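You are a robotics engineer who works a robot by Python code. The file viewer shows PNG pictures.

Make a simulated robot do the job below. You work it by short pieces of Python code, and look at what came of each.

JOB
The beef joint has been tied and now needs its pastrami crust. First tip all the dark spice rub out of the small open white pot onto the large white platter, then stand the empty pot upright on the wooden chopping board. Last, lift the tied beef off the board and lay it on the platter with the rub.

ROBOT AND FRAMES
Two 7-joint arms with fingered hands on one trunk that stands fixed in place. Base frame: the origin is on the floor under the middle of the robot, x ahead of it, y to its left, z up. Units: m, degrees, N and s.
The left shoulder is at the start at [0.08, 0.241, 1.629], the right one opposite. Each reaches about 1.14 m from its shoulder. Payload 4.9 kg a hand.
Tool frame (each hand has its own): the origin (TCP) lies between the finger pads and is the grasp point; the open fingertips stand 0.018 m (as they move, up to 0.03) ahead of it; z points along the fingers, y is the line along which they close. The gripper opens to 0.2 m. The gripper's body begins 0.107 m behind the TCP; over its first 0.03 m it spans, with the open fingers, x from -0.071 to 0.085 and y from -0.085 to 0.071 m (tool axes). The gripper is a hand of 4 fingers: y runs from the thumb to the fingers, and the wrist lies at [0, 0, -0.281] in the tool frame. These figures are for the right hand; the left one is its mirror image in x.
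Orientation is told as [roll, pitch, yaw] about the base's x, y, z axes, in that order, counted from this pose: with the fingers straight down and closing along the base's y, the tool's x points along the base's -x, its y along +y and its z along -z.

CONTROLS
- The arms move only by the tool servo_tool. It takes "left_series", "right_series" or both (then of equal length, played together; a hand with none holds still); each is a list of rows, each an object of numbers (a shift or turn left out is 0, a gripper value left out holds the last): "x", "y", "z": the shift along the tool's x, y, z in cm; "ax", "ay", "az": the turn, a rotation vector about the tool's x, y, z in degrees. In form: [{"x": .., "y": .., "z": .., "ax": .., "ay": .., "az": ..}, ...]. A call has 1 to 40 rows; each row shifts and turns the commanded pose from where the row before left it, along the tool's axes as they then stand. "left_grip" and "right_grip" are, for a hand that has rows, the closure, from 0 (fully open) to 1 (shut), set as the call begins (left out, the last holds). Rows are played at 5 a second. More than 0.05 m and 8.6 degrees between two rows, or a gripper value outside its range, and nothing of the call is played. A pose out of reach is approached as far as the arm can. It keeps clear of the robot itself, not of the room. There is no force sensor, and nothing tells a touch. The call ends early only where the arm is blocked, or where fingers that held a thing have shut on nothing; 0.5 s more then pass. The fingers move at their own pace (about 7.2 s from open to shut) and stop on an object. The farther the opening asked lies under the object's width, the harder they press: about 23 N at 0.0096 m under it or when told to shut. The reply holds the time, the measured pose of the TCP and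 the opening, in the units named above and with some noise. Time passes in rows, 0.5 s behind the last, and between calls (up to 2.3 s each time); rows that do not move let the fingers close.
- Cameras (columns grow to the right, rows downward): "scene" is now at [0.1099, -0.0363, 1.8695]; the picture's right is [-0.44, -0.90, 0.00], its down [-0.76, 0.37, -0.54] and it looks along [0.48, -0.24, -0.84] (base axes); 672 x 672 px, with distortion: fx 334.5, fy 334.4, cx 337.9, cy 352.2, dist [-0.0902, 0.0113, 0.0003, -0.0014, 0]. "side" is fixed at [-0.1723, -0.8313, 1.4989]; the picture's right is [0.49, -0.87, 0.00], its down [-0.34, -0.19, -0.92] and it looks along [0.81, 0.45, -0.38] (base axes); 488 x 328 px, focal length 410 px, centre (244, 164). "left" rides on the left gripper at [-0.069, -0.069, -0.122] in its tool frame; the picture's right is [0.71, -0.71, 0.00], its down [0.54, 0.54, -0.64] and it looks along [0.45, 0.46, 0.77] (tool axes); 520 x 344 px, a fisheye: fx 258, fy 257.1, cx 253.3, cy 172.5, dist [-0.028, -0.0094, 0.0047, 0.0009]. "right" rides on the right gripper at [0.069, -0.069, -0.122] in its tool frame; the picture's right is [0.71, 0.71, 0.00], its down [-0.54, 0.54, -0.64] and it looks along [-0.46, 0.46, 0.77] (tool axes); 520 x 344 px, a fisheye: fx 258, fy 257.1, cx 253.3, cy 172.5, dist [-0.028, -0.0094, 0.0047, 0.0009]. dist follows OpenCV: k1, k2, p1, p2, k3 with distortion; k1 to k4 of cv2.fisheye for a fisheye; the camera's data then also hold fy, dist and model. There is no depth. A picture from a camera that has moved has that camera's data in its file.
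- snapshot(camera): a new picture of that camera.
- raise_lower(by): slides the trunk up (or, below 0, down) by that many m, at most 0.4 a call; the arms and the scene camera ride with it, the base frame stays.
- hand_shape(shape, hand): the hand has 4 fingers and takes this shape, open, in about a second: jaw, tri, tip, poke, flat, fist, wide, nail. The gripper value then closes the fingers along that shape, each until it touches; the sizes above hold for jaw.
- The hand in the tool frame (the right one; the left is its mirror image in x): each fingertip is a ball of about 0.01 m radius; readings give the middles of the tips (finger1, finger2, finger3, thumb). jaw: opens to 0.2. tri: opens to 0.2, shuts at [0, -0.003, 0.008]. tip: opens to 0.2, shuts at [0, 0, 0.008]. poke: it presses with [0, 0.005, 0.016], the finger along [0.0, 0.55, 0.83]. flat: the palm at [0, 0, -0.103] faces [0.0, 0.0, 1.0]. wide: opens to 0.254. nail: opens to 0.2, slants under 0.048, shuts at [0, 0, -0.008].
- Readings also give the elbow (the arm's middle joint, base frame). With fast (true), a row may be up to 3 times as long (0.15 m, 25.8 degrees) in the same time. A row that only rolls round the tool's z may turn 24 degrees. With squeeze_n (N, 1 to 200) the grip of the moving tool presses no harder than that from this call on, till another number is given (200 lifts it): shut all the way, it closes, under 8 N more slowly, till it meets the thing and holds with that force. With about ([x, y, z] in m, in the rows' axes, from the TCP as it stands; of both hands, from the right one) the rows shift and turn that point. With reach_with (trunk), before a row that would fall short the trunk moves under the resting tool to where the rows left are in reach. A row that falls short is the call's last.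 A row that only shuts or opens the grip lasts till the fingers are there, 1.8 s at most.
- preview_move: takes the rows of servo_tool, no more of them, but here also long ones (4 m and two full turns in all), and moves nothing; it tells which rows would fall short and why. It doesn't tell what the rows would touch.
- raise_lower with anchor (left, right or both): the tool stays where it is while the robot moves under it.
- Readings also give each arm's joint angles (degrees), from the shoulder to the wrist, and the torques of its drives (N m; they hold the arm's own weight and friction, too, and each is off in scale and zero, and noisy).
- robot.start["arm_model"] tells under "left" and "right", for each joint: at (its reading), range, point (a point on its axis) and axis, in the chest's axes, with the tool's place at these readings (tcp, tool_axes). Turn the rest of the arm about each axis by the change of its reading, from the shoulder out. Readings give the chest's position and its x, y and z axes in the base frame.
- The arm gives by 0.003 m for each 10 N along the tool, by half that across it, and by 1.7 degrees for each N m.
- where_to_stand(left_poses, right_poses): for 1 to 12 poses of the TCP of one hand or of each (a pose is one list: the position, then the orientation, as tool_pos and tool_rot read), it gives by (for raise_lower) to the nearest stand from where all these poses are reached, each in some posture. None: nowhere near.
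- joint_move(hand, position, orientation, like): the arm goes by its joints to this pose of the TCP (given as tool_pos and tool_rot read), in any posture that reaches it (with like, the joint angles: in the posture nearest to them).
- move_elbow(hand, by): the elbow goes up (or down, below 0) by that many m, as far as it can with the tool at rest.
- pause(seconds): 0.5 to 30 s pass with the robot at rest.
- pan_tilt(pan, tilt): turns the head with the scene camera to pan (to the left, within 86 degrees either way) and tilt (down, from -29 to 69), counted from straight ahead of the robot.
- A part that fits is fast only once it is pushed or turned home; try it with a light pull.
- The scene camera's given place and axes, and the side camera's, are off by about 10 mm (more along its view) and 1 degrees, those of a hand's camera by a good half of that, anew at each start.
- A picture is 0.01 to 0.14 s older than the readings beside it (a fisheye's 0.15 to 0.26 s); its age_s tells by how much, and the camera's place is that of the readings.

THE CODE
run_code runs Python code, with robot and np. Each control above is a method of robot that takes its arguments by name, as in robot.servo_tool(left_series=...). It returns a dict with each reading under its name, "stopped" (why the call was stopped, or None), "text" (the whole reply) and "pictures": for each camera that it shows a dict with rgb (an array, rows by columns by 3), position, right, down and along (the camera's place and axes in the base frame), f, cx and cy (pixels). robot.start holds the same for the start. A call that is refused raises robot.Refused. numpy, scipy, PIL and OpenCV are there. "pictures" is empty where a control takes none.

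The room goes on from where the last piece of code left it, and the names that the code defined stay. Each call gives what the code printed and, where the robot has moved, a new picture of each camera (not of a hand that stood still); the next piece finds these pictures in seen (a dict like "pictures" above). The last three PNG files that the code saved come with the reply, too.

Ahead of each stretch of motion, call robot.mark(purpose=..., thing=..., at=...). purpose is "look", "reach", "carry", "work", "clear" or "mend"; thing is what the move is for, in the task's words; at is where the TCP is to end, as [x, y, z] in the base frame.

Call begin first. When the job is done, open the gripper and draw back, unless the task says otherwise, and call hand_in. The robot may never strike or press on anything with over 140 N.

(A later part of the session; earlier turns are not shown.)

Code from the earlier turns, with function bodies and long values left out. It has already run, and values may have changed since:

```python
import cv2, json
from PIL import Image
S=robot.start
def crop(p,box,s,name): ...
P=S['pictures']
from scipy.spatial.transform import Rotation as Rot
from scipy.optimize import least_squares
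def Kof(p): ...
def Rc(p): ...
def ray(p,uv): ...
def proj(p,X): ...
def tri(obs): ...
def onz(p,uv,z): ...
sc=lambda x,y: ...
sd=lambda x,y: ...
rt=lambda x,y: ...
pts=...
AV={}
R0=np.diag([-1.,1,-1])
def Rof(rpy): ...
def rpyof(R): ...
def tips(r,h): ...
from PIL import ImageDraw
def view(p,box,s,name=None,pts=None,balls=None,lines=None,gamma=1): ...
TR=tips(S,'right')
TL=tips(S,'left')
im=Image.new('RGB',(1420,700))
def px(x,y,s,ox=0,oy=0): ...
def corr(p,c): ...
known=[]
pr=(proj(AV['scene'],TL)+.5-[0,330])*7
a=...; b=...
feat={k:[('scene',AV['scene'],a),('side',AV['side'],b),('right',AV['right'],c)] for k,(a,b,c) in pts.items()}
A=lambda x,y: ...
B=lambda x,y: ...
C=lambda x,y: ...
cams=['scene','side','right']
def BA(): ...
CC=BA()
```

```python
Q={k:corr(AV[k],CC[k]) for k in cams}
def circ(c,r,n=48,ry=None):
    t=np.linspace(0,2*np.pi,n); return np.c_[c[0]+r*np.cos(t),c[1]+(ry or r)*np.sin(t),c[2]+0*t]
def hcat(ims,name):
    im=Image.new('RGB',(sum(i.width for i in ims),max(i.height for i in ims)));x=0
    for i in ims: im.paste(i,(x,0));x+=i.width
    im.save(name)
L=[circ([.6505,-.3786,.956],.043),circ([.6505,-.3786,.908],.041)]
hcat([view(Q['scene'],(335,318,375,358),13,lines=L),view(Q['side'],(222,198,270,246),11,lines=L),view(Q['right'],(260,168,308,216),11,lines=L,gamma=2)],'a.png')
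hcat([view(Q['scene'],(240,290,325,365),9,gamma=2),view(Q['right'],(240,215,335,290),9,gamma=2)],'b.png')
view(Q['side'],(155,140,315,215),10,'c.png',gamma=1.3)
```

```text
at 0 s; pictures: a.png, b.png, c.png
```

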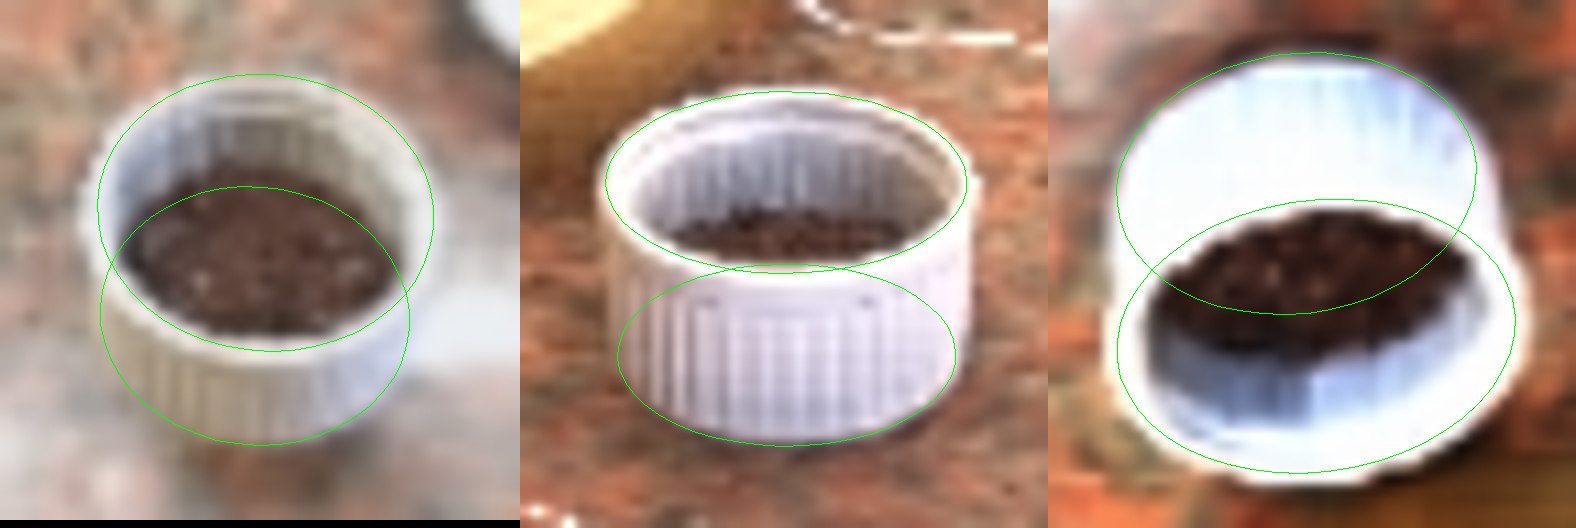

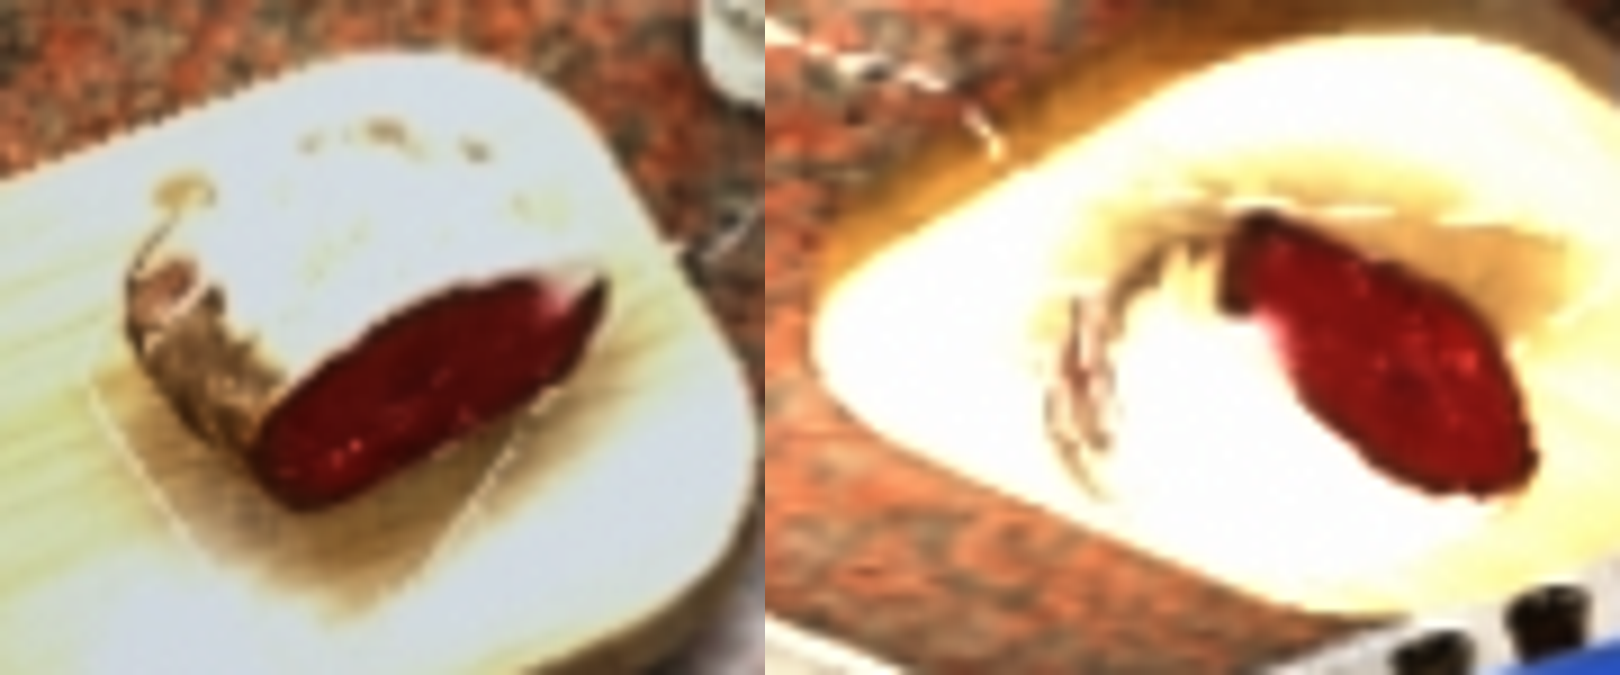

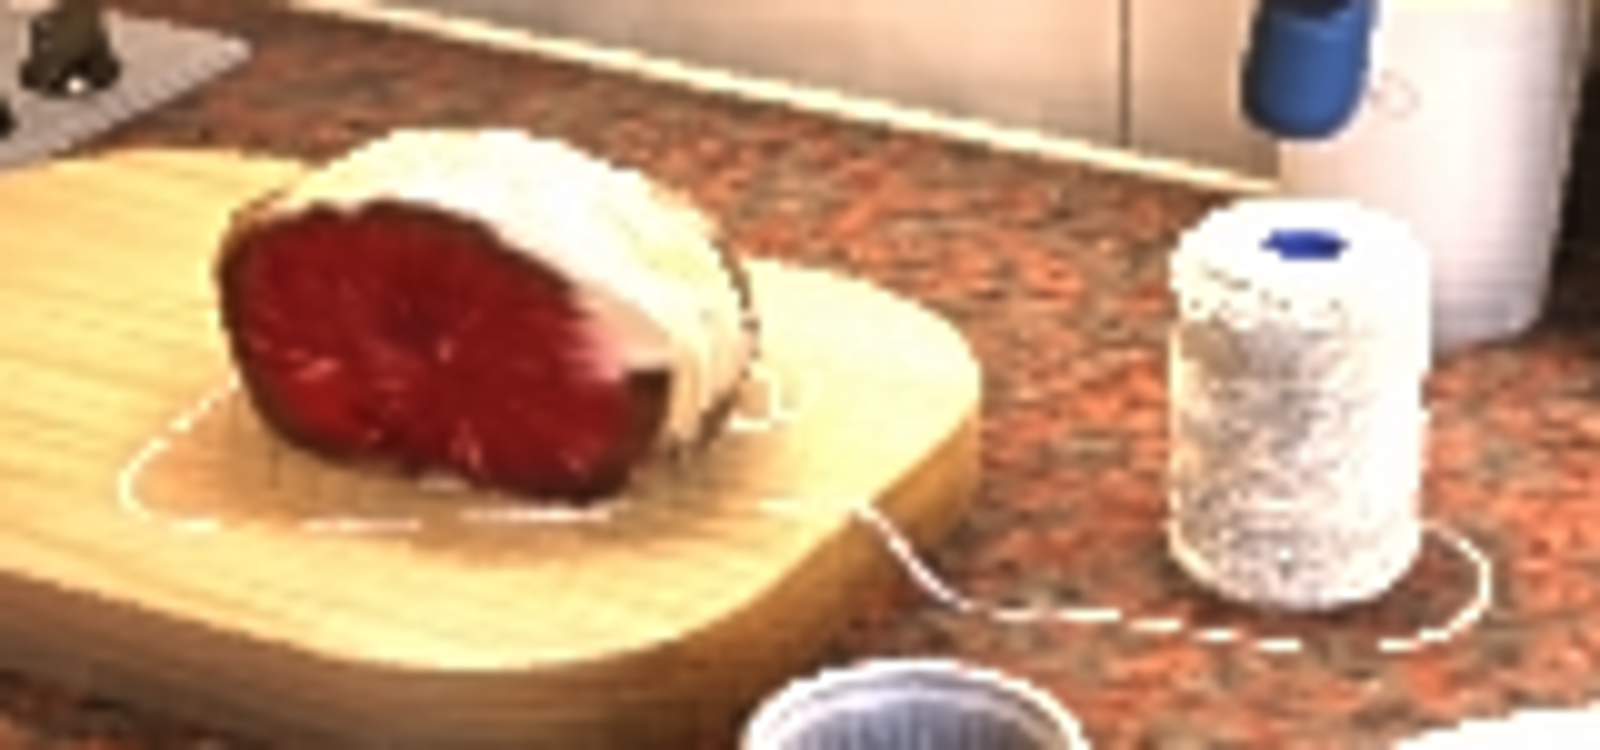

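```python
def top(p,z,x0=.5,x1=1.1,y0=-.9,y1=.2,res=.00075,gamma=1):
    xs=np.arange(x1,x0,-res);ys=np.arange(y1,y0,-res);Y,X=np.meshgrid(ys,xs)
    uv=proj(p,np.c_[X.ravel(),Y.ravel(),np.full(X.size,z)]).reshape(*X.shape,2).astype(np.float32)
    a=cv2.remap(p['rgb'],uv[...,0],uv[...,1],cv2.INTER_CUBIC)
    a=(255*(a/255.)**gamma).astype(np.uint8)
    im=Image.fromarray(a);d=ImageDraw.Draw(im)
    for x in np.arange(np.ceil(x0*10)/10,x1,.1):
        d.line([(0,(x1-x)/res),(im.width,(x1-x)/res)],fill=(0,160,255));d.text((2,(x1-x)/res),'%.1f'%x,fill=(0,0,255))
    for y in np.arange(np.ceil(y0*10)/10,y1,.1):
        d.line([((y1-y)/res,0),((y1-y)/res,im.height)],fill=(0,160,255));d.text(((y1-y)/res+2,2),'%.1f'%y,fill=(0,0,255))
    return im
top(Q['scene'],.94).save('a.png');top(Q['side'],.94).save('b.png');top(Q['right'],.94).save('c.png')
print('string edge',tri([(Q['scene'],px(675,250,9,240,290)),(Q['side'],px(862,508,10,155,140)),(Q['right'],px(1005-765,165,9,240,215))]))
print('string bend',tri([(Q['scene'],px(92,385,9,240,290)),(Q['side'],px(235,385,10,155,140))]))
print('beef corner',tri([(Q['scene'],px(606,275,9,240,290)),(Q['side'],px(670,368,10,155,140)),(Q['right'],px(1222-765,312,9,240,215))]))
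print('beef face mid',tri([(Q['scene'],px(415,370,9,240,290)),(Q['side'],px(410,315,10,155,140)),(Q['right'],px(1400-765,385,9,240,215))]))
print('beef left',tri([(Q['scene'],px(255,435,9,240,290)),(Q['side'],px(220,255,10,155,140)),(Q['right'],px(1530-765,480,9,240,215))]))
```

```text
string edge (array([ 0.7833, -0.2904,  0.9429]), [0.0022, 0.0023, 0.0025])
string bend (array([ 0.8012, -0.0587,  0.9397]), [0.0179, 0.0179])
beef corner (array([ 0.7409, -0.2478,  0.9991]), [0.0005, 0.0013, 0.001])
beef face mid (array([ 0.7279, -0.1687,  1.0032]), [0.001, 0.0014, 0.0014])
beef left (array([ 0.7177, -0.1072,  1.0178]), [0.0008, 0.0032, 0.0035])
at 0 s; pictures: a.png, b.png, c.png
```

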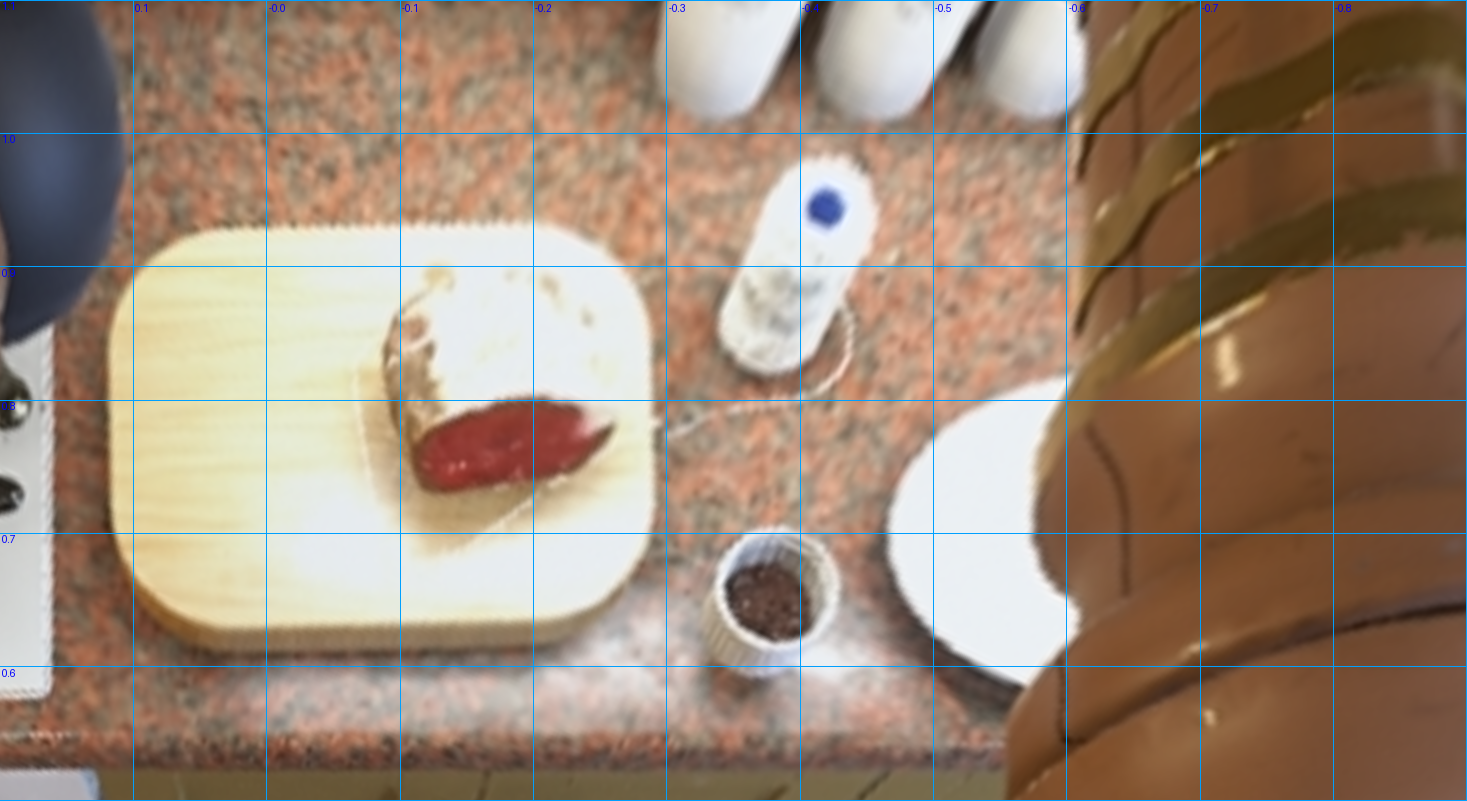

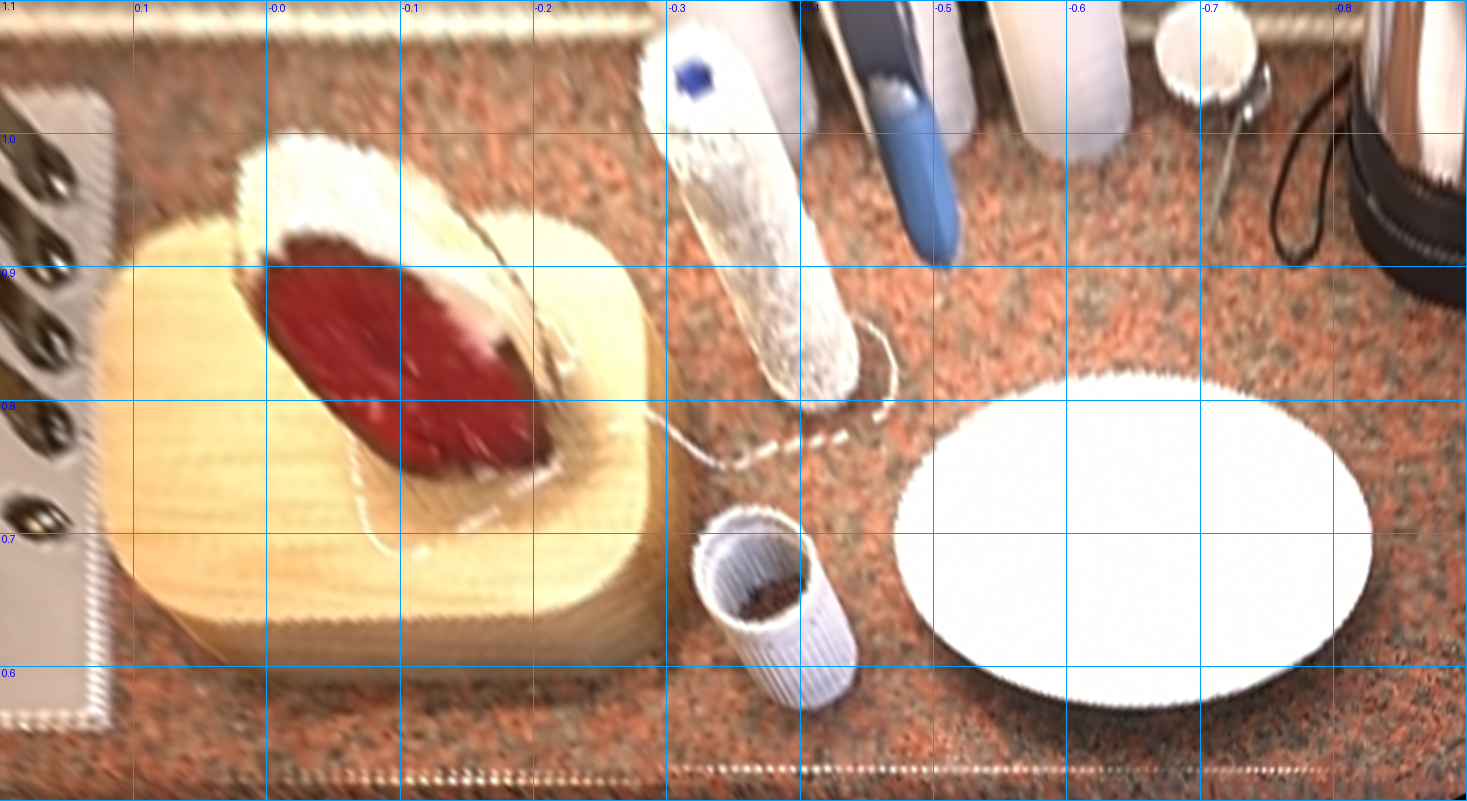

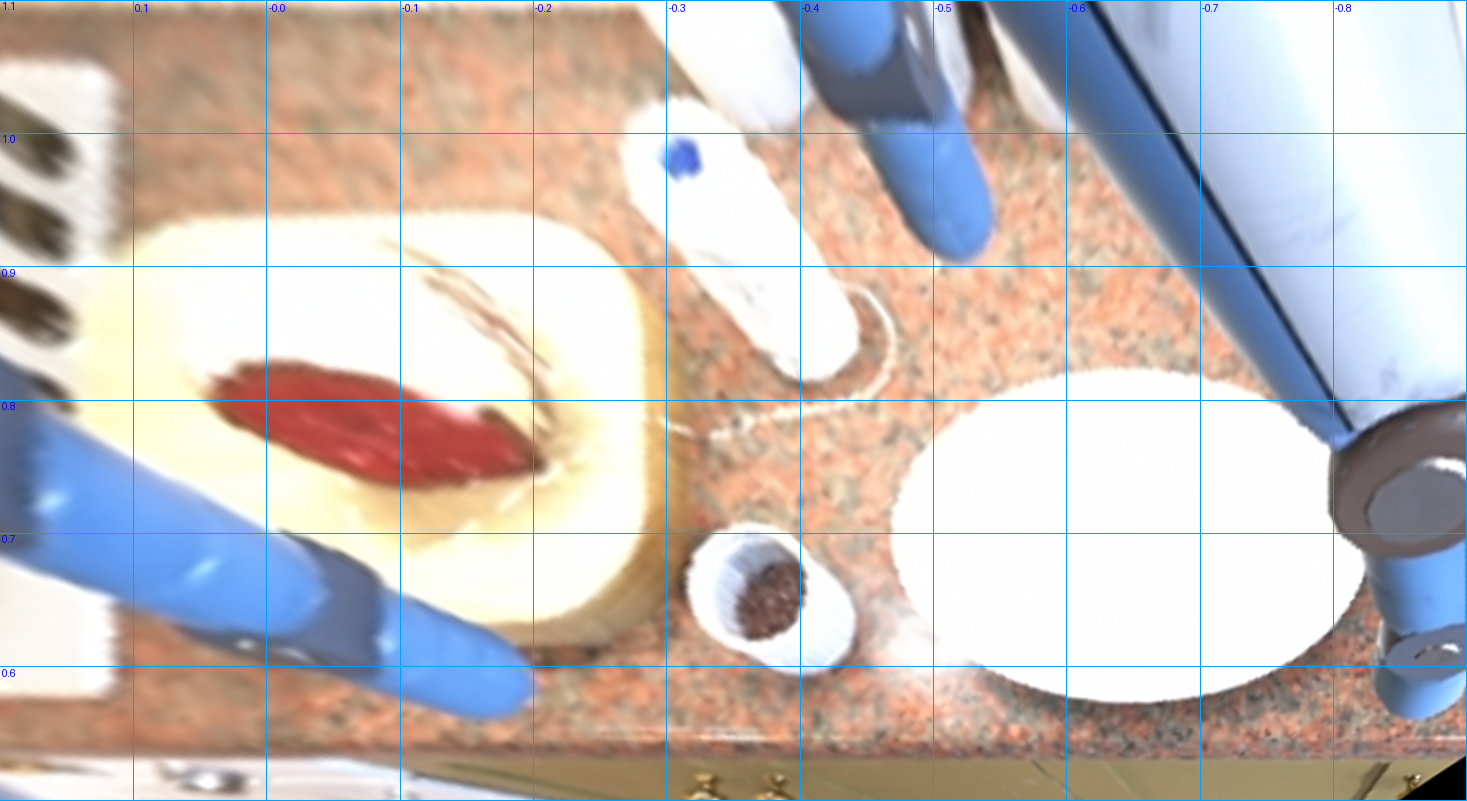

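```python
from scipy.spatial.transform import Slerp, RotationSpline
from scipy.interpolate import PchipInterpolator, CubicSpline
def rowsof(p0,Ra,poses):
    rows=[]
    for p,R in poses:
        d=Ra.T@(np.array(p)-p0)*100; a=Rot.from_matrix(Ra.T@R).as_rotvec(degrees=True)
        rows.append(dict(zip(['x','y','z','ax','ay','az'],[round(float(v),4) for v in np.r_[d,a]]))); p0,Ra=np.array(p),R
    return rows
def pose(r): return np.array(r['right_tool_pos']),Rof(r['right_tool_rot'])
TH=16.
def dirs(psi):
    a=np.radians(135+psi); d=np.array([np.cos(a),np.sin(a),0]); return d,np.cross([0,0,1],d)
def Rhand(psi,phi):
    d,ax=dirs(psi); return Rot.from_rotvec(ax*np.radians(phi-TH)).as_matrix()@Rof([0,0,psi])
POT=np.array([.6505,-.3786,.908]); PL=np.array([.697,-.648,.915])
psi=20
Rg=Rhand(psi,0); pg=POT+[0,0,.029]-Rg[:,2]*.008
print(pg,rpyof(Rg))
d,ax=dirs(psi)
plan=[(pg+[0,0,.09],Rg),(pg,Rg),(pg+[0,0,.07],Rg)]
for phi,z in [(20,1.01),(60,1.01),(90,1.02),(110,1.03),(125,1.06),(140,1.09),(155,1.12)]:
    plan.append((np.r_[(PL-d*.025)[:2],z],Rhand(psi,phi)))
plan+=[(np.array([.70,-.62,1.09]),Rhand(psi,70)),(np.array([.66,-.45,1.09]),Rg),(np.array([.64,-.15,1.09]),Rg),(np.array([.73,.035,1.03]),Rg),(np.array([.73,.035,.98]),Rg)]
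r=robot.preview_move(right_series=rowsof(*pose(S),plan)); print(r['text'])
print(robot.where_to_stand(right_poses=[list(map(float,np.r_[p,rpyof(R)])) for p,R in plan[1:2]+plan[3:]])['text'])
```

```text
[ 0.6524985  -0.37953192  0.94469009] [11.461884   11.23917655 21.13154342]
right hand would fall short: row 6, 7, 8, 9, 10, 11, 12, 14, 15 (row 6: joint 3, 5 at its end (1 is at the shoulder); short by 0.008 m and 27.0 degrees; another posture of the arm reaches the last pose; with reach_with the robot looks for a place from which the rows are in reach)
right fingertips at the last pose, as now bent (base frame): [[0.628, -0.001, 0.995], [0.693, 0.139, 0.995], [0.827, 0.076, 0.953], [0.762, -0.064, 0.953]]
Traceback (most recent call last):
  File "code7", line 26, in <module>
    print(robot.where_to_stand(right_poses=[list(map(float,np.r_[p,rpyof(R)])) for p,R in plan[1:2]+plan[3:]])['text'])
          ~~~~~~~~~~~~~~~~~~~~^^^^^^^^^^^^^^^^^^^^^^^^^^^^^^^^^^^^^^^^^^^^^^^^^^^^^^^^^^^^^^^^^^^^^^^^^^^^^^^^
Refused: right_poses must be a list of 1 to 12 entries
at 0 s; pictures: scene, side
```

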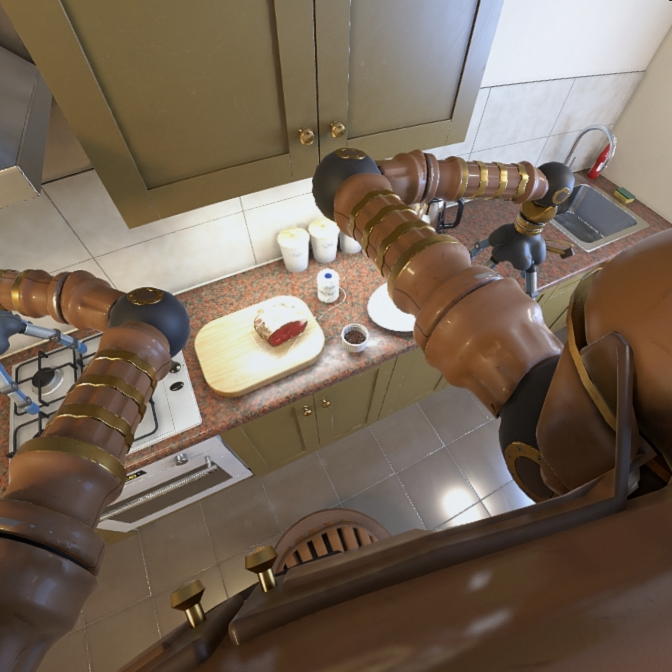

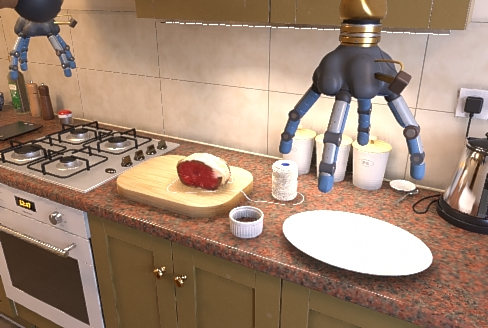

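```python
AM=S['arm_model']['right']; q0=np.array(AM['at']); RNG=np.array(AM['range'])
def fk(q,dz=0):
    R=np.eye(3);t=np.zeros(3);P_=[];Ax=[]
    for i in range(7):
        p=np.array(AM['point'][i]);a=np.array(AM['axis'][i]);a/=np.linalg.norm(a)
        P_.append(R@p+t);Ax.append(R@a)
        Ri=Rot.from_rotvec(a*np.radians(q[i]-q0[i])).as_matrix(); t=t+R@(p-Ri@p); R=R@Ri
    Cx=np.array(S['chest axes']).T; cp=np.array(S['chest position'])+[0,0,dz]
    return cp+Cx@(R@np.array(AM['tcp'])+t),Cx@R@np.array(AM['tool_axes']).T,np.array(P_)@Cx.T+cp,np.array(Ax)@Cx.T
print(fk(q0)[:2])
for psi in [-20,0,10,30,40,50,60,70,80,95,110]:
    Rg=Rhand(psi,0); pg=POT+[0,0,.029]-Rg[:,2]*.008; d,ax=dirs(psi)
    plan=[(pg+[0,0,.09],Rg),(pg,Rg),(pg+[0,0,.07],Rg)]
    for phi,z in [(20,1.01),(60,1.01),(90,1.02),(110,1.03),(125,1.06),(140,1.09),(155,1.12)]:
        plan.append((np.r_[(PL-d*.025)[:2],z],Rhand(psi,phi)))
    plan+=[(np.array([.70,-.62,1.09]),Rhand(psi,70)),(np.array([.66,-.45,1.09]),Rg),(np.array([.64,-.15,1.09]),Rg),(np.array([.73,.035,1.03]),Rg),(np.array([.73,.035,.98]),Rg)]
    r=robot.preview_move(right_series=rowsof(*pose(S),plan)); print(psi,r['text'].split('\n')[0])
print(r.keys())
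```

```text
(array([ 0.45134116, -0.67208563,  1.24855045]), array([[-1.00004888e+00, -3.07280000e-04,  4.20000000e-03],
       [-2.89660000e-04,  1.00000154e+00, -3.00000000e-04],
       [-4.20033000e-03, -2.98440000e-04, -1.00005042e+00]]))
-20 right hand would fall short: row 9, 10, 11, 14, 15 (row 9: the arm is stretched; short by 0.024 m and 13.0 degrees; another posture of the arm reaches the last pose; with reach_with the robot looks for a place from which the rows are in reach)
0 right hand would fall short: row 9, 10, 11 (row 9: the arm is stretched; short by 0.007 m and 4.0 degrees; another posture of the arm reaches the last pose; with reach_with the robot looks for a place from which the rows are in reach)
10 right hand would fall short: row 6, 7, 8, 9, 10, 11, 12, 14, 15 (row 6: joint 5 at its end (1 is at the shoulder); short by 0.01 m and 30.0 degrees; another posture of the arm reaches the last pose; with reach_with the robot looks for a place from which the rows are in reach)
30 right hand would fall short: row 6, 7, 8, 9, 10, 11, 14, 15 (row 6: joint 3, 5 at its end (1 is at the shoulder); short by 0.006 m and 19.0 degrees; another posture of the arm reaches the last pose; with reach_with the robot looks for a place from which the rows are in reach)
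40 right hand would fall short: row 6, 7, 8, 9, 10, 11, 14, 15 (row 6: joint 3, 5 at its end (1 is at the shoulder); short by 0.002 m and 4.0 degrees; another posture of the arm reaches the last pose; with reach_with the robot looks for a place from which the rows are in reach)
50 right hand would fall short: row 8, 9, 10, 11, 12, 13, 14, 15 (row 8: joint 3, 5 at its end (1 is at the shoulder); short by 0.031 m and 16.0 degrees; another posture of the arm reaches the last pose; with reach_with the robot looks for a place from which the rows are in reach)
60 right hand would fall short: row 8, 9, 10, 11, 13, 14, 15 (row 8: the arm is stretched; short by 0.026 m and 14.0 degrees; the last pose is in reach with the trunk moved by -0.05 m; with reach_with the robot looks for a place from which the rows are in reach)
70 right hand would fall short: row 7, 8, 9, 10, 11, 13, 14, 15 (row 7: the arm is stretched; short by 0.003 m and 8.0 degrees; the last pose is in reach with the trunk moved by -0.05 m; with reach_with the robot looks for a place from which the rows are in reach)
80 right hand would fall short: row 7, 8, 9, 10, 11, 13 (row 7: the arm is stretched; short by 0.009 m and 20.0 degrees; the last pose is in reach with the trunk moved by -0.05 m; with reach_with the robot looks for a place from which the rows are in reach)
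95 right hand would fall short: row 6, 7, 8, 9, 10, 11, 14 (row 6: the arm is stretched; short by 0.007 m and 21.0 degrees; another posture of the arm reaches the last pose; with reach_with the robot looks for a place from which the rows are in reach)
110 right hand would fall short: row 5, 6, 7, 8, 9, 10, 11 (row 5: the arm is stretched; short by 0.001 m and 8.0 degrees; another posture of the arm reaches the last pose; with reach_with the robot looks for a place from which the rows are in reach)
dict_keys(['stopped', 'text', 'right hand would fall short', 'right fingertips at the last pose, as now bent (base frame)', 'pictures'])
at 0 s; pictures: scene, side
```

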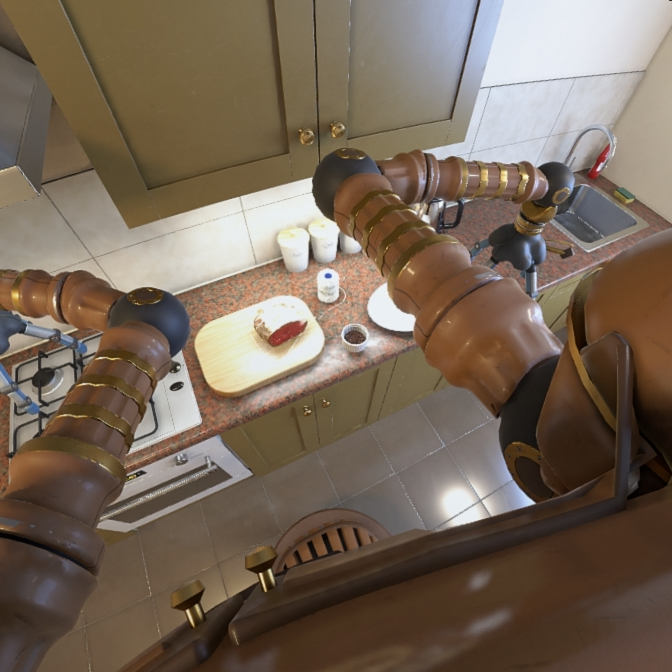

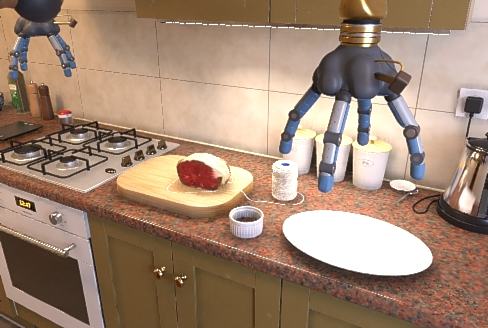

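```python
np.set_printoptions(suppress=True,linewidth=160)
def ik(q,p,R,dz):
    q=q.copy()
    for it in range(8):
        x,Rx,Pj,Ax=fk(q,dz); e=np.r_[p-x,Rot.from_matrix(R@Rx.T).as_rotvec()*.3]
        if np.linalg.norm(e)<2e-4:break
        J=np.r_[np.cross(Ax,x-Pj).T,Ax.T*.3]
        dq=J.T@np.linalg.solve(J@J.T+1e-4*np.eye(6),e); q+=np.degrees(dq)
    return q,np.linalg.norm(e)
def sim(plan,dz,q=None,n=12):
    q=q0.copy() if q is None else np.array(q,float); p0,Ra=fk(q,dz)[:2]; out=[]
    for p,R in plan:
        sl=Slerp([0,1],Rot.from_matrix([Ra,R]))
        for t in np.linspace(0,1,n+1)[1:]: q,e=ik(q,p0+(p-p0)*t,sl(t).as_matrix(),dz)
        Pj=fk(q,dz)[2]; out.append((q.round(0),round(e,3),Pj[3].round(2),Pj[5].round(2))); p0,Ra=p,R
    return out
def mkplan(psi):
    Rg=Rhand(psi,0); pg=POT+[0,0,.029]-Rg[:,2]*.008; d,ax=dirs(psi)
    plan=[(pg+[0,0,.09],Rg),(pg,Rg),(pg+[0,0,.07],Rg)]
    for phi,z in [(20,1.01),(60,1.01),(75,1.015),(90,1.02),(110,1.03),(125,1.06),(140,1.09),(155,1.12)]:
        plan.append((np.r_[(PL-d*.025)[:2],z],Rhand(psi,phi)))
    return plan
for psi in [-15,0,45,70]:
  for dz in [-.1,-.2]:
    print(psi,dz)
    for o in sim(mkplan(psi),dz)[1:]: print('  ',*o)
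```

```text
-15 -0.1
   [-20.  76. 114.  79. 100.  80.  41.] 0.0 [ 0.5  -0.13  1.4 ] [ 0.69 -0.45  1.21]
   [-22.  81. 111.  85.  96.  84.  39.] 0.0 [ 0.5  -0.11  1.44] [ 0.69 -0.45  1.28]
   [  3.  75. 100.  62.  99.  70.  38.] 0.0 [ 0.51 -0.3   1.41] [ 0.7  -0.65  1.29]
   [-22.  63. 104.  89. 133.  35.  22.] 0.0 [ 0.46 -0.13  1.32] [ 0.61 -0.5   1.21]
   [-30.  54. 103.  90. 146.  22.  23.] 0.0 [ 0.41 -0.1   1.26] [ 0.59 -0.46  1.16]
   [-35.  45. 102.  86. 152.   5.  27.] 0.0 [ 0.36 -0.1   1.21] [ 0.57 -0.44  1.1 ]
   [-33.  37.  99.  74. 156. -23.  31.] 0.0 [ 0.33 -0.13  1.17] [ 0.57 -0.43  1.01]
   [-26.  34.  92.  64. 156. -43.  32.] 0.0 [ 0.32 -0.17  1.16] [ 0.58 -0.44  0.97]
   [-11.  34.  82.  49. 152. -64.  33.] 0.0 [ 0.34 -0.23  1.16] [ 0.59 -0.47  0.93]
   [ 17.  41.  69.  15. 140. -93.  27.] 0.0 [ 0.36 -0.37  1.2 ] [ 0.62 -0.51  0.91]
-15 -0.2
   [-23.  82. 109.  88.  96.  87.  38.] 0.0 [ 0.5  -0.11  1.35] [ 0.69 -0.45  1.21]
   [-24.  87. 105.  91.  92.  91.  37.] 0.0 [ 0.5  -0.09  1.39] [ 0.69 -0.45  1.28]
   [ 0. 82. 97. 69. 96. 77. 35.] 0.0 [ 0.52 -0.28  1.36] [ 0.7  -0.65  1.29]
   [-24.  69.  99.  97. 128.  43.  21.] 0.0 [ 0.48 -0.11  1.26] [ 0.61 -0.5   1.21]
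   [-31.  60.  99. 100. 142.  31.  21.] 0.0 [ 0.43 -0.08  1.2 ] [ 0.59 -0.46  1.16]
   [-37.  50.  99.  98. 151.  16.  25.] 0.0 [ 0.37 -0.07  1.13] [ 0.57 -0.44  1.1 ]
   [-38.  40.  98.  89. 156. -10.  29.] 0.0 [ 0.33 -0.1   1.08] [ 0.57 -0.43  1.01]
   [-34.  36.  93.  82. 157. -28.  31.] 0.0 [ 0.32 -0.13  1.06] [ 0.58 -0.44  0.97]
   [-24.  33.  85.  71. 156. -48.  33.] 0.0 [ 0.33 -0.18  1.06] [ 0.59 -0.47  0.93]
   [-10.  35.  75.  57. 152. -68.  34.] 0.0 [ 0.35 -0.24  1.07] [ 0.62 -0.51  0.91]
0 -0.1
   [-21.  74. 112.  76.  97.  81.  30.] 0.0 [ 0.49 -0.13  1.39] [ 0.71 -0.43  1.21]
   [-23.  79. 109.  83.  94.  85.  28.] 0.0 [ 0.5  -0.11  1.43] [ 0.71 -0.43  1.28]
   [  3.  75. 100.  62. 100.  70.  23.] 0.0 [ 0.51 -0.3   1.41] [ 0.7  -0.65  1.29]
   [-20.  65. 106.  93. 152.  44.  -9.] 0.0 [ 0.47 -0.14  1.33] [ 0.58 -0.53  1.21]
   [-28.  53. 105.  94. 176.  36. -13.] 0.0 [ 0.41 -0.11  1.25] [ 0.54 -0.5   1.16]
   [-36.  36. 100.  91. 200.  21. -14.] 0.0 [ 0.31 -0.12  1.16] [ 0.52 -0.47  1.1 ]
   [-24.  10.  61.  80. 215. -13.   1.] 0.0 [ 0.18 -0.23  1.09] [ 0.52 -0.47  1.01]
   [ -6.  11.  42.  69. 191. -33.  26.] 0.0 [ 0.2  -0.26  1.1 ] [ 0.53 -0.48  0.97]
   [  5.  18.  37.  55. 176. -55.  36.] 0.0 [ 0.25 -0.28  1.11] [ 0.55 -0.5   0.93]
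   [ 19.  30.  33.  30. 166. -81.  39.] 0.0 [ 0.32 -0.35  1.16] [ 0.58 -0.54  0.91]
0 -0.2
   [-24.  81. 107.  85.  93.  88.  27.] 0.0 [ 0.5  -0.1   1.34] [ 0.71 -0.43  1.21]
   [-25.  85. 103.  89.  89.  92.  26.] 0.0 [ 0.5  -0.09  1.38] [ 0.71 -0.43  1.28]
   [ 0. 82. 97. 69. 97. 77. 20.] 0.0 [ 0.52 -0.28  1.36] [ 0.7  -0.65  1.29]
   [-21.  72. 102. 101. 144.  50.  -8.] 0.0 [ 0.49 -0.13  1.28] [ 0.58 -0.53  1.21]
   [-28.  61. 102. 104. 167.  43. -13.] 0.0 [ 0.44 -0.1   1.21] [ 0.54 -0.5   1.16]
   [-35.  47. 101. 103. 190.  32. -15.] 0.0 [ 0.37 -0.09  1.12] [ 0.52 -0.47  1.1 ]
   [-40.  20.  86.  94. 218.   3. -13.] 0.0 [ 0.23 -0.17  1.01] [ 0.52 -0.47  1.01]
   [-14.   9.  48.  87. 205. -19.  11.] 0.0 [ 0.18 -0.25  0.99] [ 0.53 -0.48  0.97]
   [ -0.  13.  38.  76. 184. -39.  30.] 0.0 [ 0.22 -0.27  1.  ] [ 0.55 -0.5   0.93]
   [  9.  21.  34.  61. 173. -60.  38.] 0.0 [ 0.27 -0.29  1.02] [ 0.58 -0.54  0.91]
45 -0.1
   [-26.  70. 106.  75.  93.  80.  -5.] 0.0 [ 0.47 -0.09  1.37] [ 0.73 -0.38  1.21]
   [-28.  75. 104.  81.  90.  84.  -9.] 0.0 [ 0.48 -0.07  1.4 ] [ 0.73 -0.38  1.28]
   [  2.  75. 100.  62. 102.  73. -23.] 0.0 [ 0.51 -0.3   1.41] [ 0.7  -0.65  1.29]
   [  1.  77. 117.  87. 149.  73. -67.] 0.0 [ 0.51 -0.28  1.41] [ 0.53 -0.65  1.21]
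   [  4.  75. 123.  87. 165.  82. -78.] 0.0 [ 0.5  -0.3   1.39] [ 0.48 -0.65  1.16]
   [  8.  72. 128.  83. 177.  90. -85.] 0.0 [ 0.49 -0.33  1.36] [ 0.45 -0.65  1.1 ]
   [ 15.  66. 134.  70. 188. 101. -93.] 0.0 [ 0.46 -0.37  1.32] [ 0.44 -0.65  1.01]
   [ 20.  63. 137.  60. 194. 107. -96.] 0.0 [ 0.43 -0.4   1.3 ] [ 0.46 -0.65  0.97]
   [ 25.  59. 140.  44. 198. 111. -99.] 0.0 [ 0.4  -0.42  1.27] [ 0.49 -0.65  0.93]
   [  34.   50.  138.   16.  201.  109. -104.] 0.01 [ 0.33 -0.45  1.22] [ 0.54 -0.64  0.91]
45 -0.2
   [-29.  77. 102.  83.  89.  86. -10.] 0.0 [ 0.48 -0.07  1.32] [ 0.73 -0.38  1.21]
   [-30.  81.  98.  87.  85.  90. -12.] 0.0 [ 0.48 -0.05  1.35] [ 0.73 -0.38  1.28]
   [ -0.  82.  98.  69.  98.  79. -25.] 0.0 [ 0.52 -0.28  1.36] [ 0.7  -0.65  1.29]
   [ -2.  85. 113.  95. 142.  78. -65.] 0.0 [ 0.53 -0.27  1.38] [ 0.53 -0.65  1.21]
   [  1.  84. 120.  97. 158.  86. -76.] 0.0 [ 0.52 -0.29  1.36] [ 0.48 -0.65  1.16]
   [  6.  82. 126.  95. 171.  95. -83.] 0.0 [ 0.51 -0.32  1.34] [ 0.45 -0.65  1.1 ]
   [ 12.  77. 134.  86. 183. 106. -90.] 0.0 [ 0.5  -0.36  1.3 ] [ 0.44 -0.65  1.01]
   [ 16.  76. 139.  78. 190. 114. -92.] 0.0 [ 0.48 -0.38  1.29] [ 0.46 -0.65  0.97]
   [ 20.  73. 143.  68. 196. 120. -94.] 0.0 [ 0.47 -0.41  1.27] [ 0.49 -0.65  0.93]
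   [ 23.  70. 147.  54. 200. 123. -95.] 0.0 [ 0.45 -0.42  1.25] [ 0.54 -0.65  0.91]
70 -0.1
   [-31.  68. 104.  78.  93.  77. -28.] 0.0 [ 0.45 -0.06  1.35] [ 0.72 -0.34  1.21]
   [-33.  73. 102.  84.  91.  81. -31.] 0.0 [ 0.46 -0.04  1.39] [ 0.72 -0.34  1.28]
   [  2.  75. 100.  62. 103.  75. -48.] 0.0 [ 0.51 -0.3   1.41] [ 0.7  -0.65  1.29]
   [ 11.  78. 118.  74. 134.  84. -82.] 0.0 [ 0.5  -0.36  1.42] [ 0.54 -0.72  1.21]
   [ 18.  77. 124.  71. 141.  91. -90.] 0.0 [ 0.48 -0.4   1.4 ] [ 0.5  -0.74  1.16]
   [ 24.  74. 130.  63. 147.  98. -94.] 0.0 [ 0.45 -0.45  1.38] [ 0.48 -0.75  1.1 ]
   [ 34.  66. 137.  45. 153. 104. -95.] 0.0 [ 0.39 -0.49  1.32] [ 0.47 -0.76  1.01]
   [ 41.  59. 142.  28. 156. 106. -93.] 0.0 [ 0.34 -0.5   1.27] [ 0.48 -0.75  0.97]
   [ 41.  53. 138.  17. 173. 111. -90.] 0.051 [ 0.32 -0.48  1.24] [ 0.5  -0.71  0.94]
   [ 32.  44.  83.  21. 250. 111. -77.] 0.067 [ 0.33 -0.44  1.21] [ 0.52 -0.69  0.94]
70 -0.2
   [-34.  74. 100.  86.  89.  82. -33.] 0.0 [ 0.46 -0.04  1.3 ] [ 0.72 -0.34  1.21]
   [-35.  79.  96.  90.  85.  86. -35.] 0.0 [ 0.46 -0.03  1.34] [ 0.72 -0.34  1.28]
   [ -1.  82.  98.  69.  99.  81. -50.] 0.0 [ 0.52 -0.28  1.36] [ 0.7  -0.65  1.29]
   [  9.  87. 115.  83. 128.  89. -81.] 0.0 [ 0.52 -0.35  1.39] [ 0.54 -0.72  1.21]
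   [ 15.  87. 122.  82. 136.  96. -89.] 0.0 [ 0.5  -0.39  1.38] [ 0.5  -0.74  1.16]
   [ 21.  84. 129.  77. 142. 104. -93.] 0.0 [ 0.48 -0.43  1.36] [ 0.48 -0.75  1.1 ]
   [ 28.  79. 138.  66. 149. 112. -96.] 0.0 [ 0.45 -0.47  1.31] [ 0.47 -0.76  1.01]
   [ 33.  76. 145.  58. 153. 118. -96.] 0.0 [ 0.43 -0.49  1.29] [ 0.48 -0.75  0.97]
   [ 36.  72. 152.  48. 157. 122. -94.] 0.0 [ 0.41 -0.5   1.26] [ 0.51 -0.74  0.93]
   [ 38.  67. 160.  33. 161. 123. -90.] 0.0 [ 0.38 -0.5   1.22] [ 0.55 -0.72  0.91]
at 0 s; pictures: none, as the robot has not moved
```

```python
for psi in [-10,-40,10]:
  for tgt in [(.73,.035),(.70,.0),(.80,.04)]:
    Rg=Rhand(psi,0)
    plan=mkplan(-10)[:3]+[(np.array([.64,-.15,1.09]),Rg),(np.r_[tgt,1.03],Rg),(np.r_[tgt,.98],Rg),(np.r_[tgt,1.09],Rg),(np.array([.785,-.167,1.09]),Rof([0,0,10])),(np.array([.785,-.167,.975]),Rof([0,0,10]))]
    r=robot.preview_move(right_series=rowsof(*pose(S),plan)); print(psi,tgt,r['text'].split('\n')[0])
    for dz in [0,-.1]:
        o=sim(plan,dz); print('  ',dz,*o[5],'|',*o[-1])
```

```text
-10 (0.73, 0.035) right hand would fall short: row 5, 6, 7 (row 5: the arm would meet the other arm; short by 0.021 m and 0.0 degrees; another posture of the arm reaches the last pose; with reach_with the robot looks for a place from which the rows are in reach)
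   0 [-40.  72. 119.  48.  96.  69.  83.] 0.0 [ 0.43 -0.    1.47] [ 0.77 -0.03  1.25] | [-34.  70. 112.  55.  95.  61.  53.] 0.0 [ 0.45 -0.04  1.46] [ 0.79 -0.17  1.26]
   -0.1 [-46.  80. 115.  63.  97.  76.  78.] 0.0 [0.41 0.05 1.43] [ 0.77 -0.03  1.25] | [-39.  77. 108.  68.  96.  68.  48.] 0.0 [0.44 0.   1.41] [ 0.78 -0.17  1.26]
-10 (0.7, 0.0) right hand would fall short: row 5, 6, 7 (row 5: the arm would meet the other arm; short by 0.005 m and 0.0 degrees; another posture of the arm reaches the last pose; with reach_with the robot looks for a place from which the rows are in reach)
   0 [-43.  74. 121.  60.  99.  69.  74.] 0.0 [0.41 0.02 1.48] [ 0.74 -0.06  1.25] | [-34.  70. 112.  55.  96.  61.  53.] 0.0 [ 0.45 -0.04  1.46] [ 0.79 -0.17  1.26]
   -0.1 [-48.  81. 116.  73.  99.  77.  71.] 0.0 [0.4  0.06 1.44] [ 0.74 -0.06  1.25] | [-39.  77. 108.  68.  96.  68.  48.] 0.0 [0.44 0.   1.41] [ 0.78 -0.17  1.26]
-10 (0.8, 0.04) right hand would fall short: row 6 (row 6: the arm is stretched; short by 0.033 m and 0.0 degrees; another posture of the arm reaches the last pose; with reach_with the robot looks for a place from which the rows are in reach)
   0 [-20.  66. 108.   9.  91.  69. 105.] 0.018 [ 0.47 -0.14  1.43] [ 0.83 -0.03  1.25] | [-34.  68. 109.  55.  98.  63.  54.] 0.0 [ 0.44 -0.04  1.45] [ 0.79 -0.17  1.26]
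   -0.1 [-33.  77. 112.  37.  93.  77.  92.] 0.0 [ 0.46 -0.04  1.41] [ 0.84 -0.02  1.25] | [-39.  77. 109.  68.  96.  68.  48.] 0.0 [0.44 0.   1.41] [ 0.78 -0.17  1.26]
-40 (0.73, 0.035) right hand would fall short: row 5, 6, 7 (row 5: the arm would meet the other arm; short by 0.032 m and 0.0 degrees; another posture of the arm reaches the last pose; with reach_with the robot looks for a place from which the rows are in reach)
   0 [-44.  76. 125.  61. 102.  61. 101.] 0.0 [0.41 0.03 1.5 ] [ 0.74 -0.04  1.25] | [-33.  71. 114.  55.  93.  60.  53.] 0.0 [ 0.45 -0.04  1.47] [ 0.79 -0.17  1.26]
   -0.1 [-49.  83. 119.  73. 103.  69.  99.] 0.0 [0.39 0.07 1.46] [ 0.74 -0.04  1.25] | [-39.  78. 110.  68.  95.  67.  48.] 0.0 [0.44 0.   1.42] [ 0.78 -0.17  1.26]
-40 (0.7, 0.0) right hand would fall short: row 5, 6, 7 (row 5: the arm would meet the other arm; short by 0.015 m and 0.0 degrees; another posture of the arm reaches the last pose; with reach_with the robot looks for a place from which the rows are in reach)
   0 [-46.  78. 127.  70. 105.  61.  92.] 0.0 [0.41 0.04 1.51] [ 0.71 -0.08  1.25] | [-33.  71. 113.  55.  94.  60.  53.] 0.0 [ 0.45 -0.04  1.46] [ 0.79 -0.17  1.26]
   -0.1 [-51.  84. 120.  82. 105.  70.  91.] 0.0 [0.39 0.08 1.46] [ 0.71 -0.08  1.25] | [-39.  77. 110.  68.  95.  67.  48.] 0.0 [0.44 0.   1.42] [ 0.78 -0.17  1.26]
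-40 (0.8, 0.04) right hand would fall short: row 6, 7 (row 6: the arm would meet the other arm; short by 0.049 m and 0.0 degrees; another posture of the arm reaches the last pose; with reach_with the robot looks for a place from which the rows are in reach)
   0 [-32.  71. 119.  35.  95.  62. 116.] 0.0 [ 0.45 -0.05  1.46] [ 0.81 -0.04  1.25] | [-33.  71. 114.  55.  93.  60.  53.] 0.0 [ 0.45 -0.04  1.47] [ 0.79 -0.17  1.26]
   -0.1 [-40.  80. 116.  54.  99.  69. 109.] 0.0 [0.44 0.01 1.43] [ 0.81 -0.04  1.25] | [-39.  78. 110.  68.  95.  67.  48.] 0.0 [0.44 0.   1.42] [ 0.78 -0.17  1.26]
10 (0.73, 0.035) right hand would fall short: row 5, 6, 7 (row 5: the arm would meet the other arm; short by 0.032 m and 0.0 degrees; another posture of the arm reaches the last pose; with reach_with the robot looks for a place from which the rows are in reach)
   0 [-37.  70. 115.  38.  92.  73.  72.] 0.0 [ 0.43 -0.03  1.46] [ 0.79 -0.01  1.25] | [-34.  69. 111.  55.  96.  61.  53.] 0.0 [ 0.44 -0.04  1.46] [ 0.79 -0.17  1.26]
   -0.1 [-44.  78. 112.  55.  93.  80.  65.] 0.0 [0.42 0.03 1.42] [ 0.79 -0.01  1.25] | [-39.  76. 108.  68.  97.  69.  48.] 0.0 [0.44 0.   1.41] [ 0.78 -0.17  1.26]
10 (0.7, 0.0) right hand would fall short: row 5, 6, 7 (row 5: the arm would meet the other arm; short by 0.011 m and 0.0 degrees; another posture of the arm reaches the last pose; with reach_with the robot looks for a place from which the rows are in reach)
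   0 [-42.  72. 117.  53.  95.  73.  62.] 0.0 [0.42 0.01 1.47] [ 0.76 -0.04  1.25] | [-34.  69. 111.  55.  96.  62.  53.] 0.0 [ 0.44 -0.04  1.46] [ 0.79 -0.17  1.26]
   -0.1 [-47.  79. 114.  67.  94.  80.  57.] 0.0 [0.4  0.05 1.43] [ 0.76 -0.04  1.25] | [-39.  76. 108.  68.  97.  69.  48.] 0.0 [0.44 0.   1.41] [ 0.78 -0.17  1.26]
10 (0.8, 0.04) right hand would fall short: row 5, 6, 7 (row 5: the arm is stretched; short by 0.021 m and 0.0 degrees; another posture of the arm reaches the last pose; with reach_with the robot looks for a place from which the rows are in reach)
   0 [-31.  67. 104.  26.  99.  76.  79.] 0.053 [ 0.45 -0.07  1.44] [ 0.82 -0.01  1.26] | [-36.  64. 101.  55. 107.  67.  55.] 0.0 [ 0.43 -0.04  1.43] [ 0.78 -0.17  1.26]
   -0.1 [-22.  73. 107.  11.  88.  81.  88.] 0.001 [ 0.49 -0.12  1.38] [ 0.86 -0.    1.25] | [-39.  77. 108.  68.  96.  68.  48.] 0.0 [0.44 0.   1.41] [ 0.78 -0.17  1.26]
at 0 s; pictures: scene, side
```

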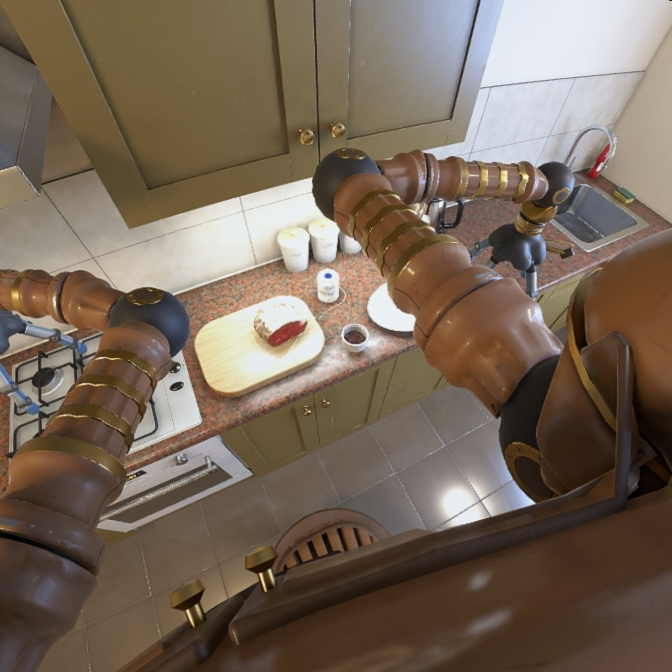

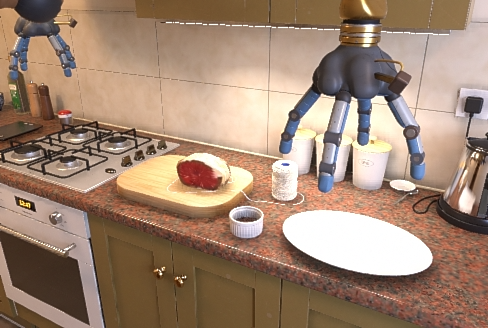

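```python
def poseL(r): return np.array(r['left_tool_pos']),Rof(r['left_tool_rot'])
for psi in [-20,-15,-10,-5,0]:
    Rg=Rhand(psi,0);d,ax=dirs(psi)
    pour=[(np.r_[(PL-d*.025)[:2],z],Rhand(psi,phi)) for phi,z in [(20,1.01),(60,1.01),(90,1.02),(110,1.035),(125,1.07),(140,1.13)]]
    plan=mkplan(psi)[:3]+pour+[(np.array([.70,-.62,1.09]),Rhand(psi,70)),(np.array([.66,-.45,1.09]),Rg),(np.array([.64,-.15,1.09]),Rg),(np.array([.73,.035,1.03]),Rg),(np.array([.73,.035,.98]),Rg)]
    lp=[poseL(S)]*10+[(np.array([.57,.68,1.259]),Rof([0,0,26]))]*4
    r=robot.preview_move(right_series=rowsof(*pose(S),plan),left_series=rowsof(*poseL(S),lp)); print(psi,[l for l in r['text'].split('\n') if 'fingertips' not in l])
```

```text
-20 ['right hand would fall short: row 9 (row 9: the arm is stretched; short by 0.008 m and 2.0 degrees; another posture of the arm reaches the last pose; with reach_with the robot looks for a place from which the rows are in reach)']
-15 ['every row is in reach']
-10 ['every row is in reach']
-5 ['every row is in reach']
0 ['every row is in reach']
at 0 s; pictures: scene, side
```

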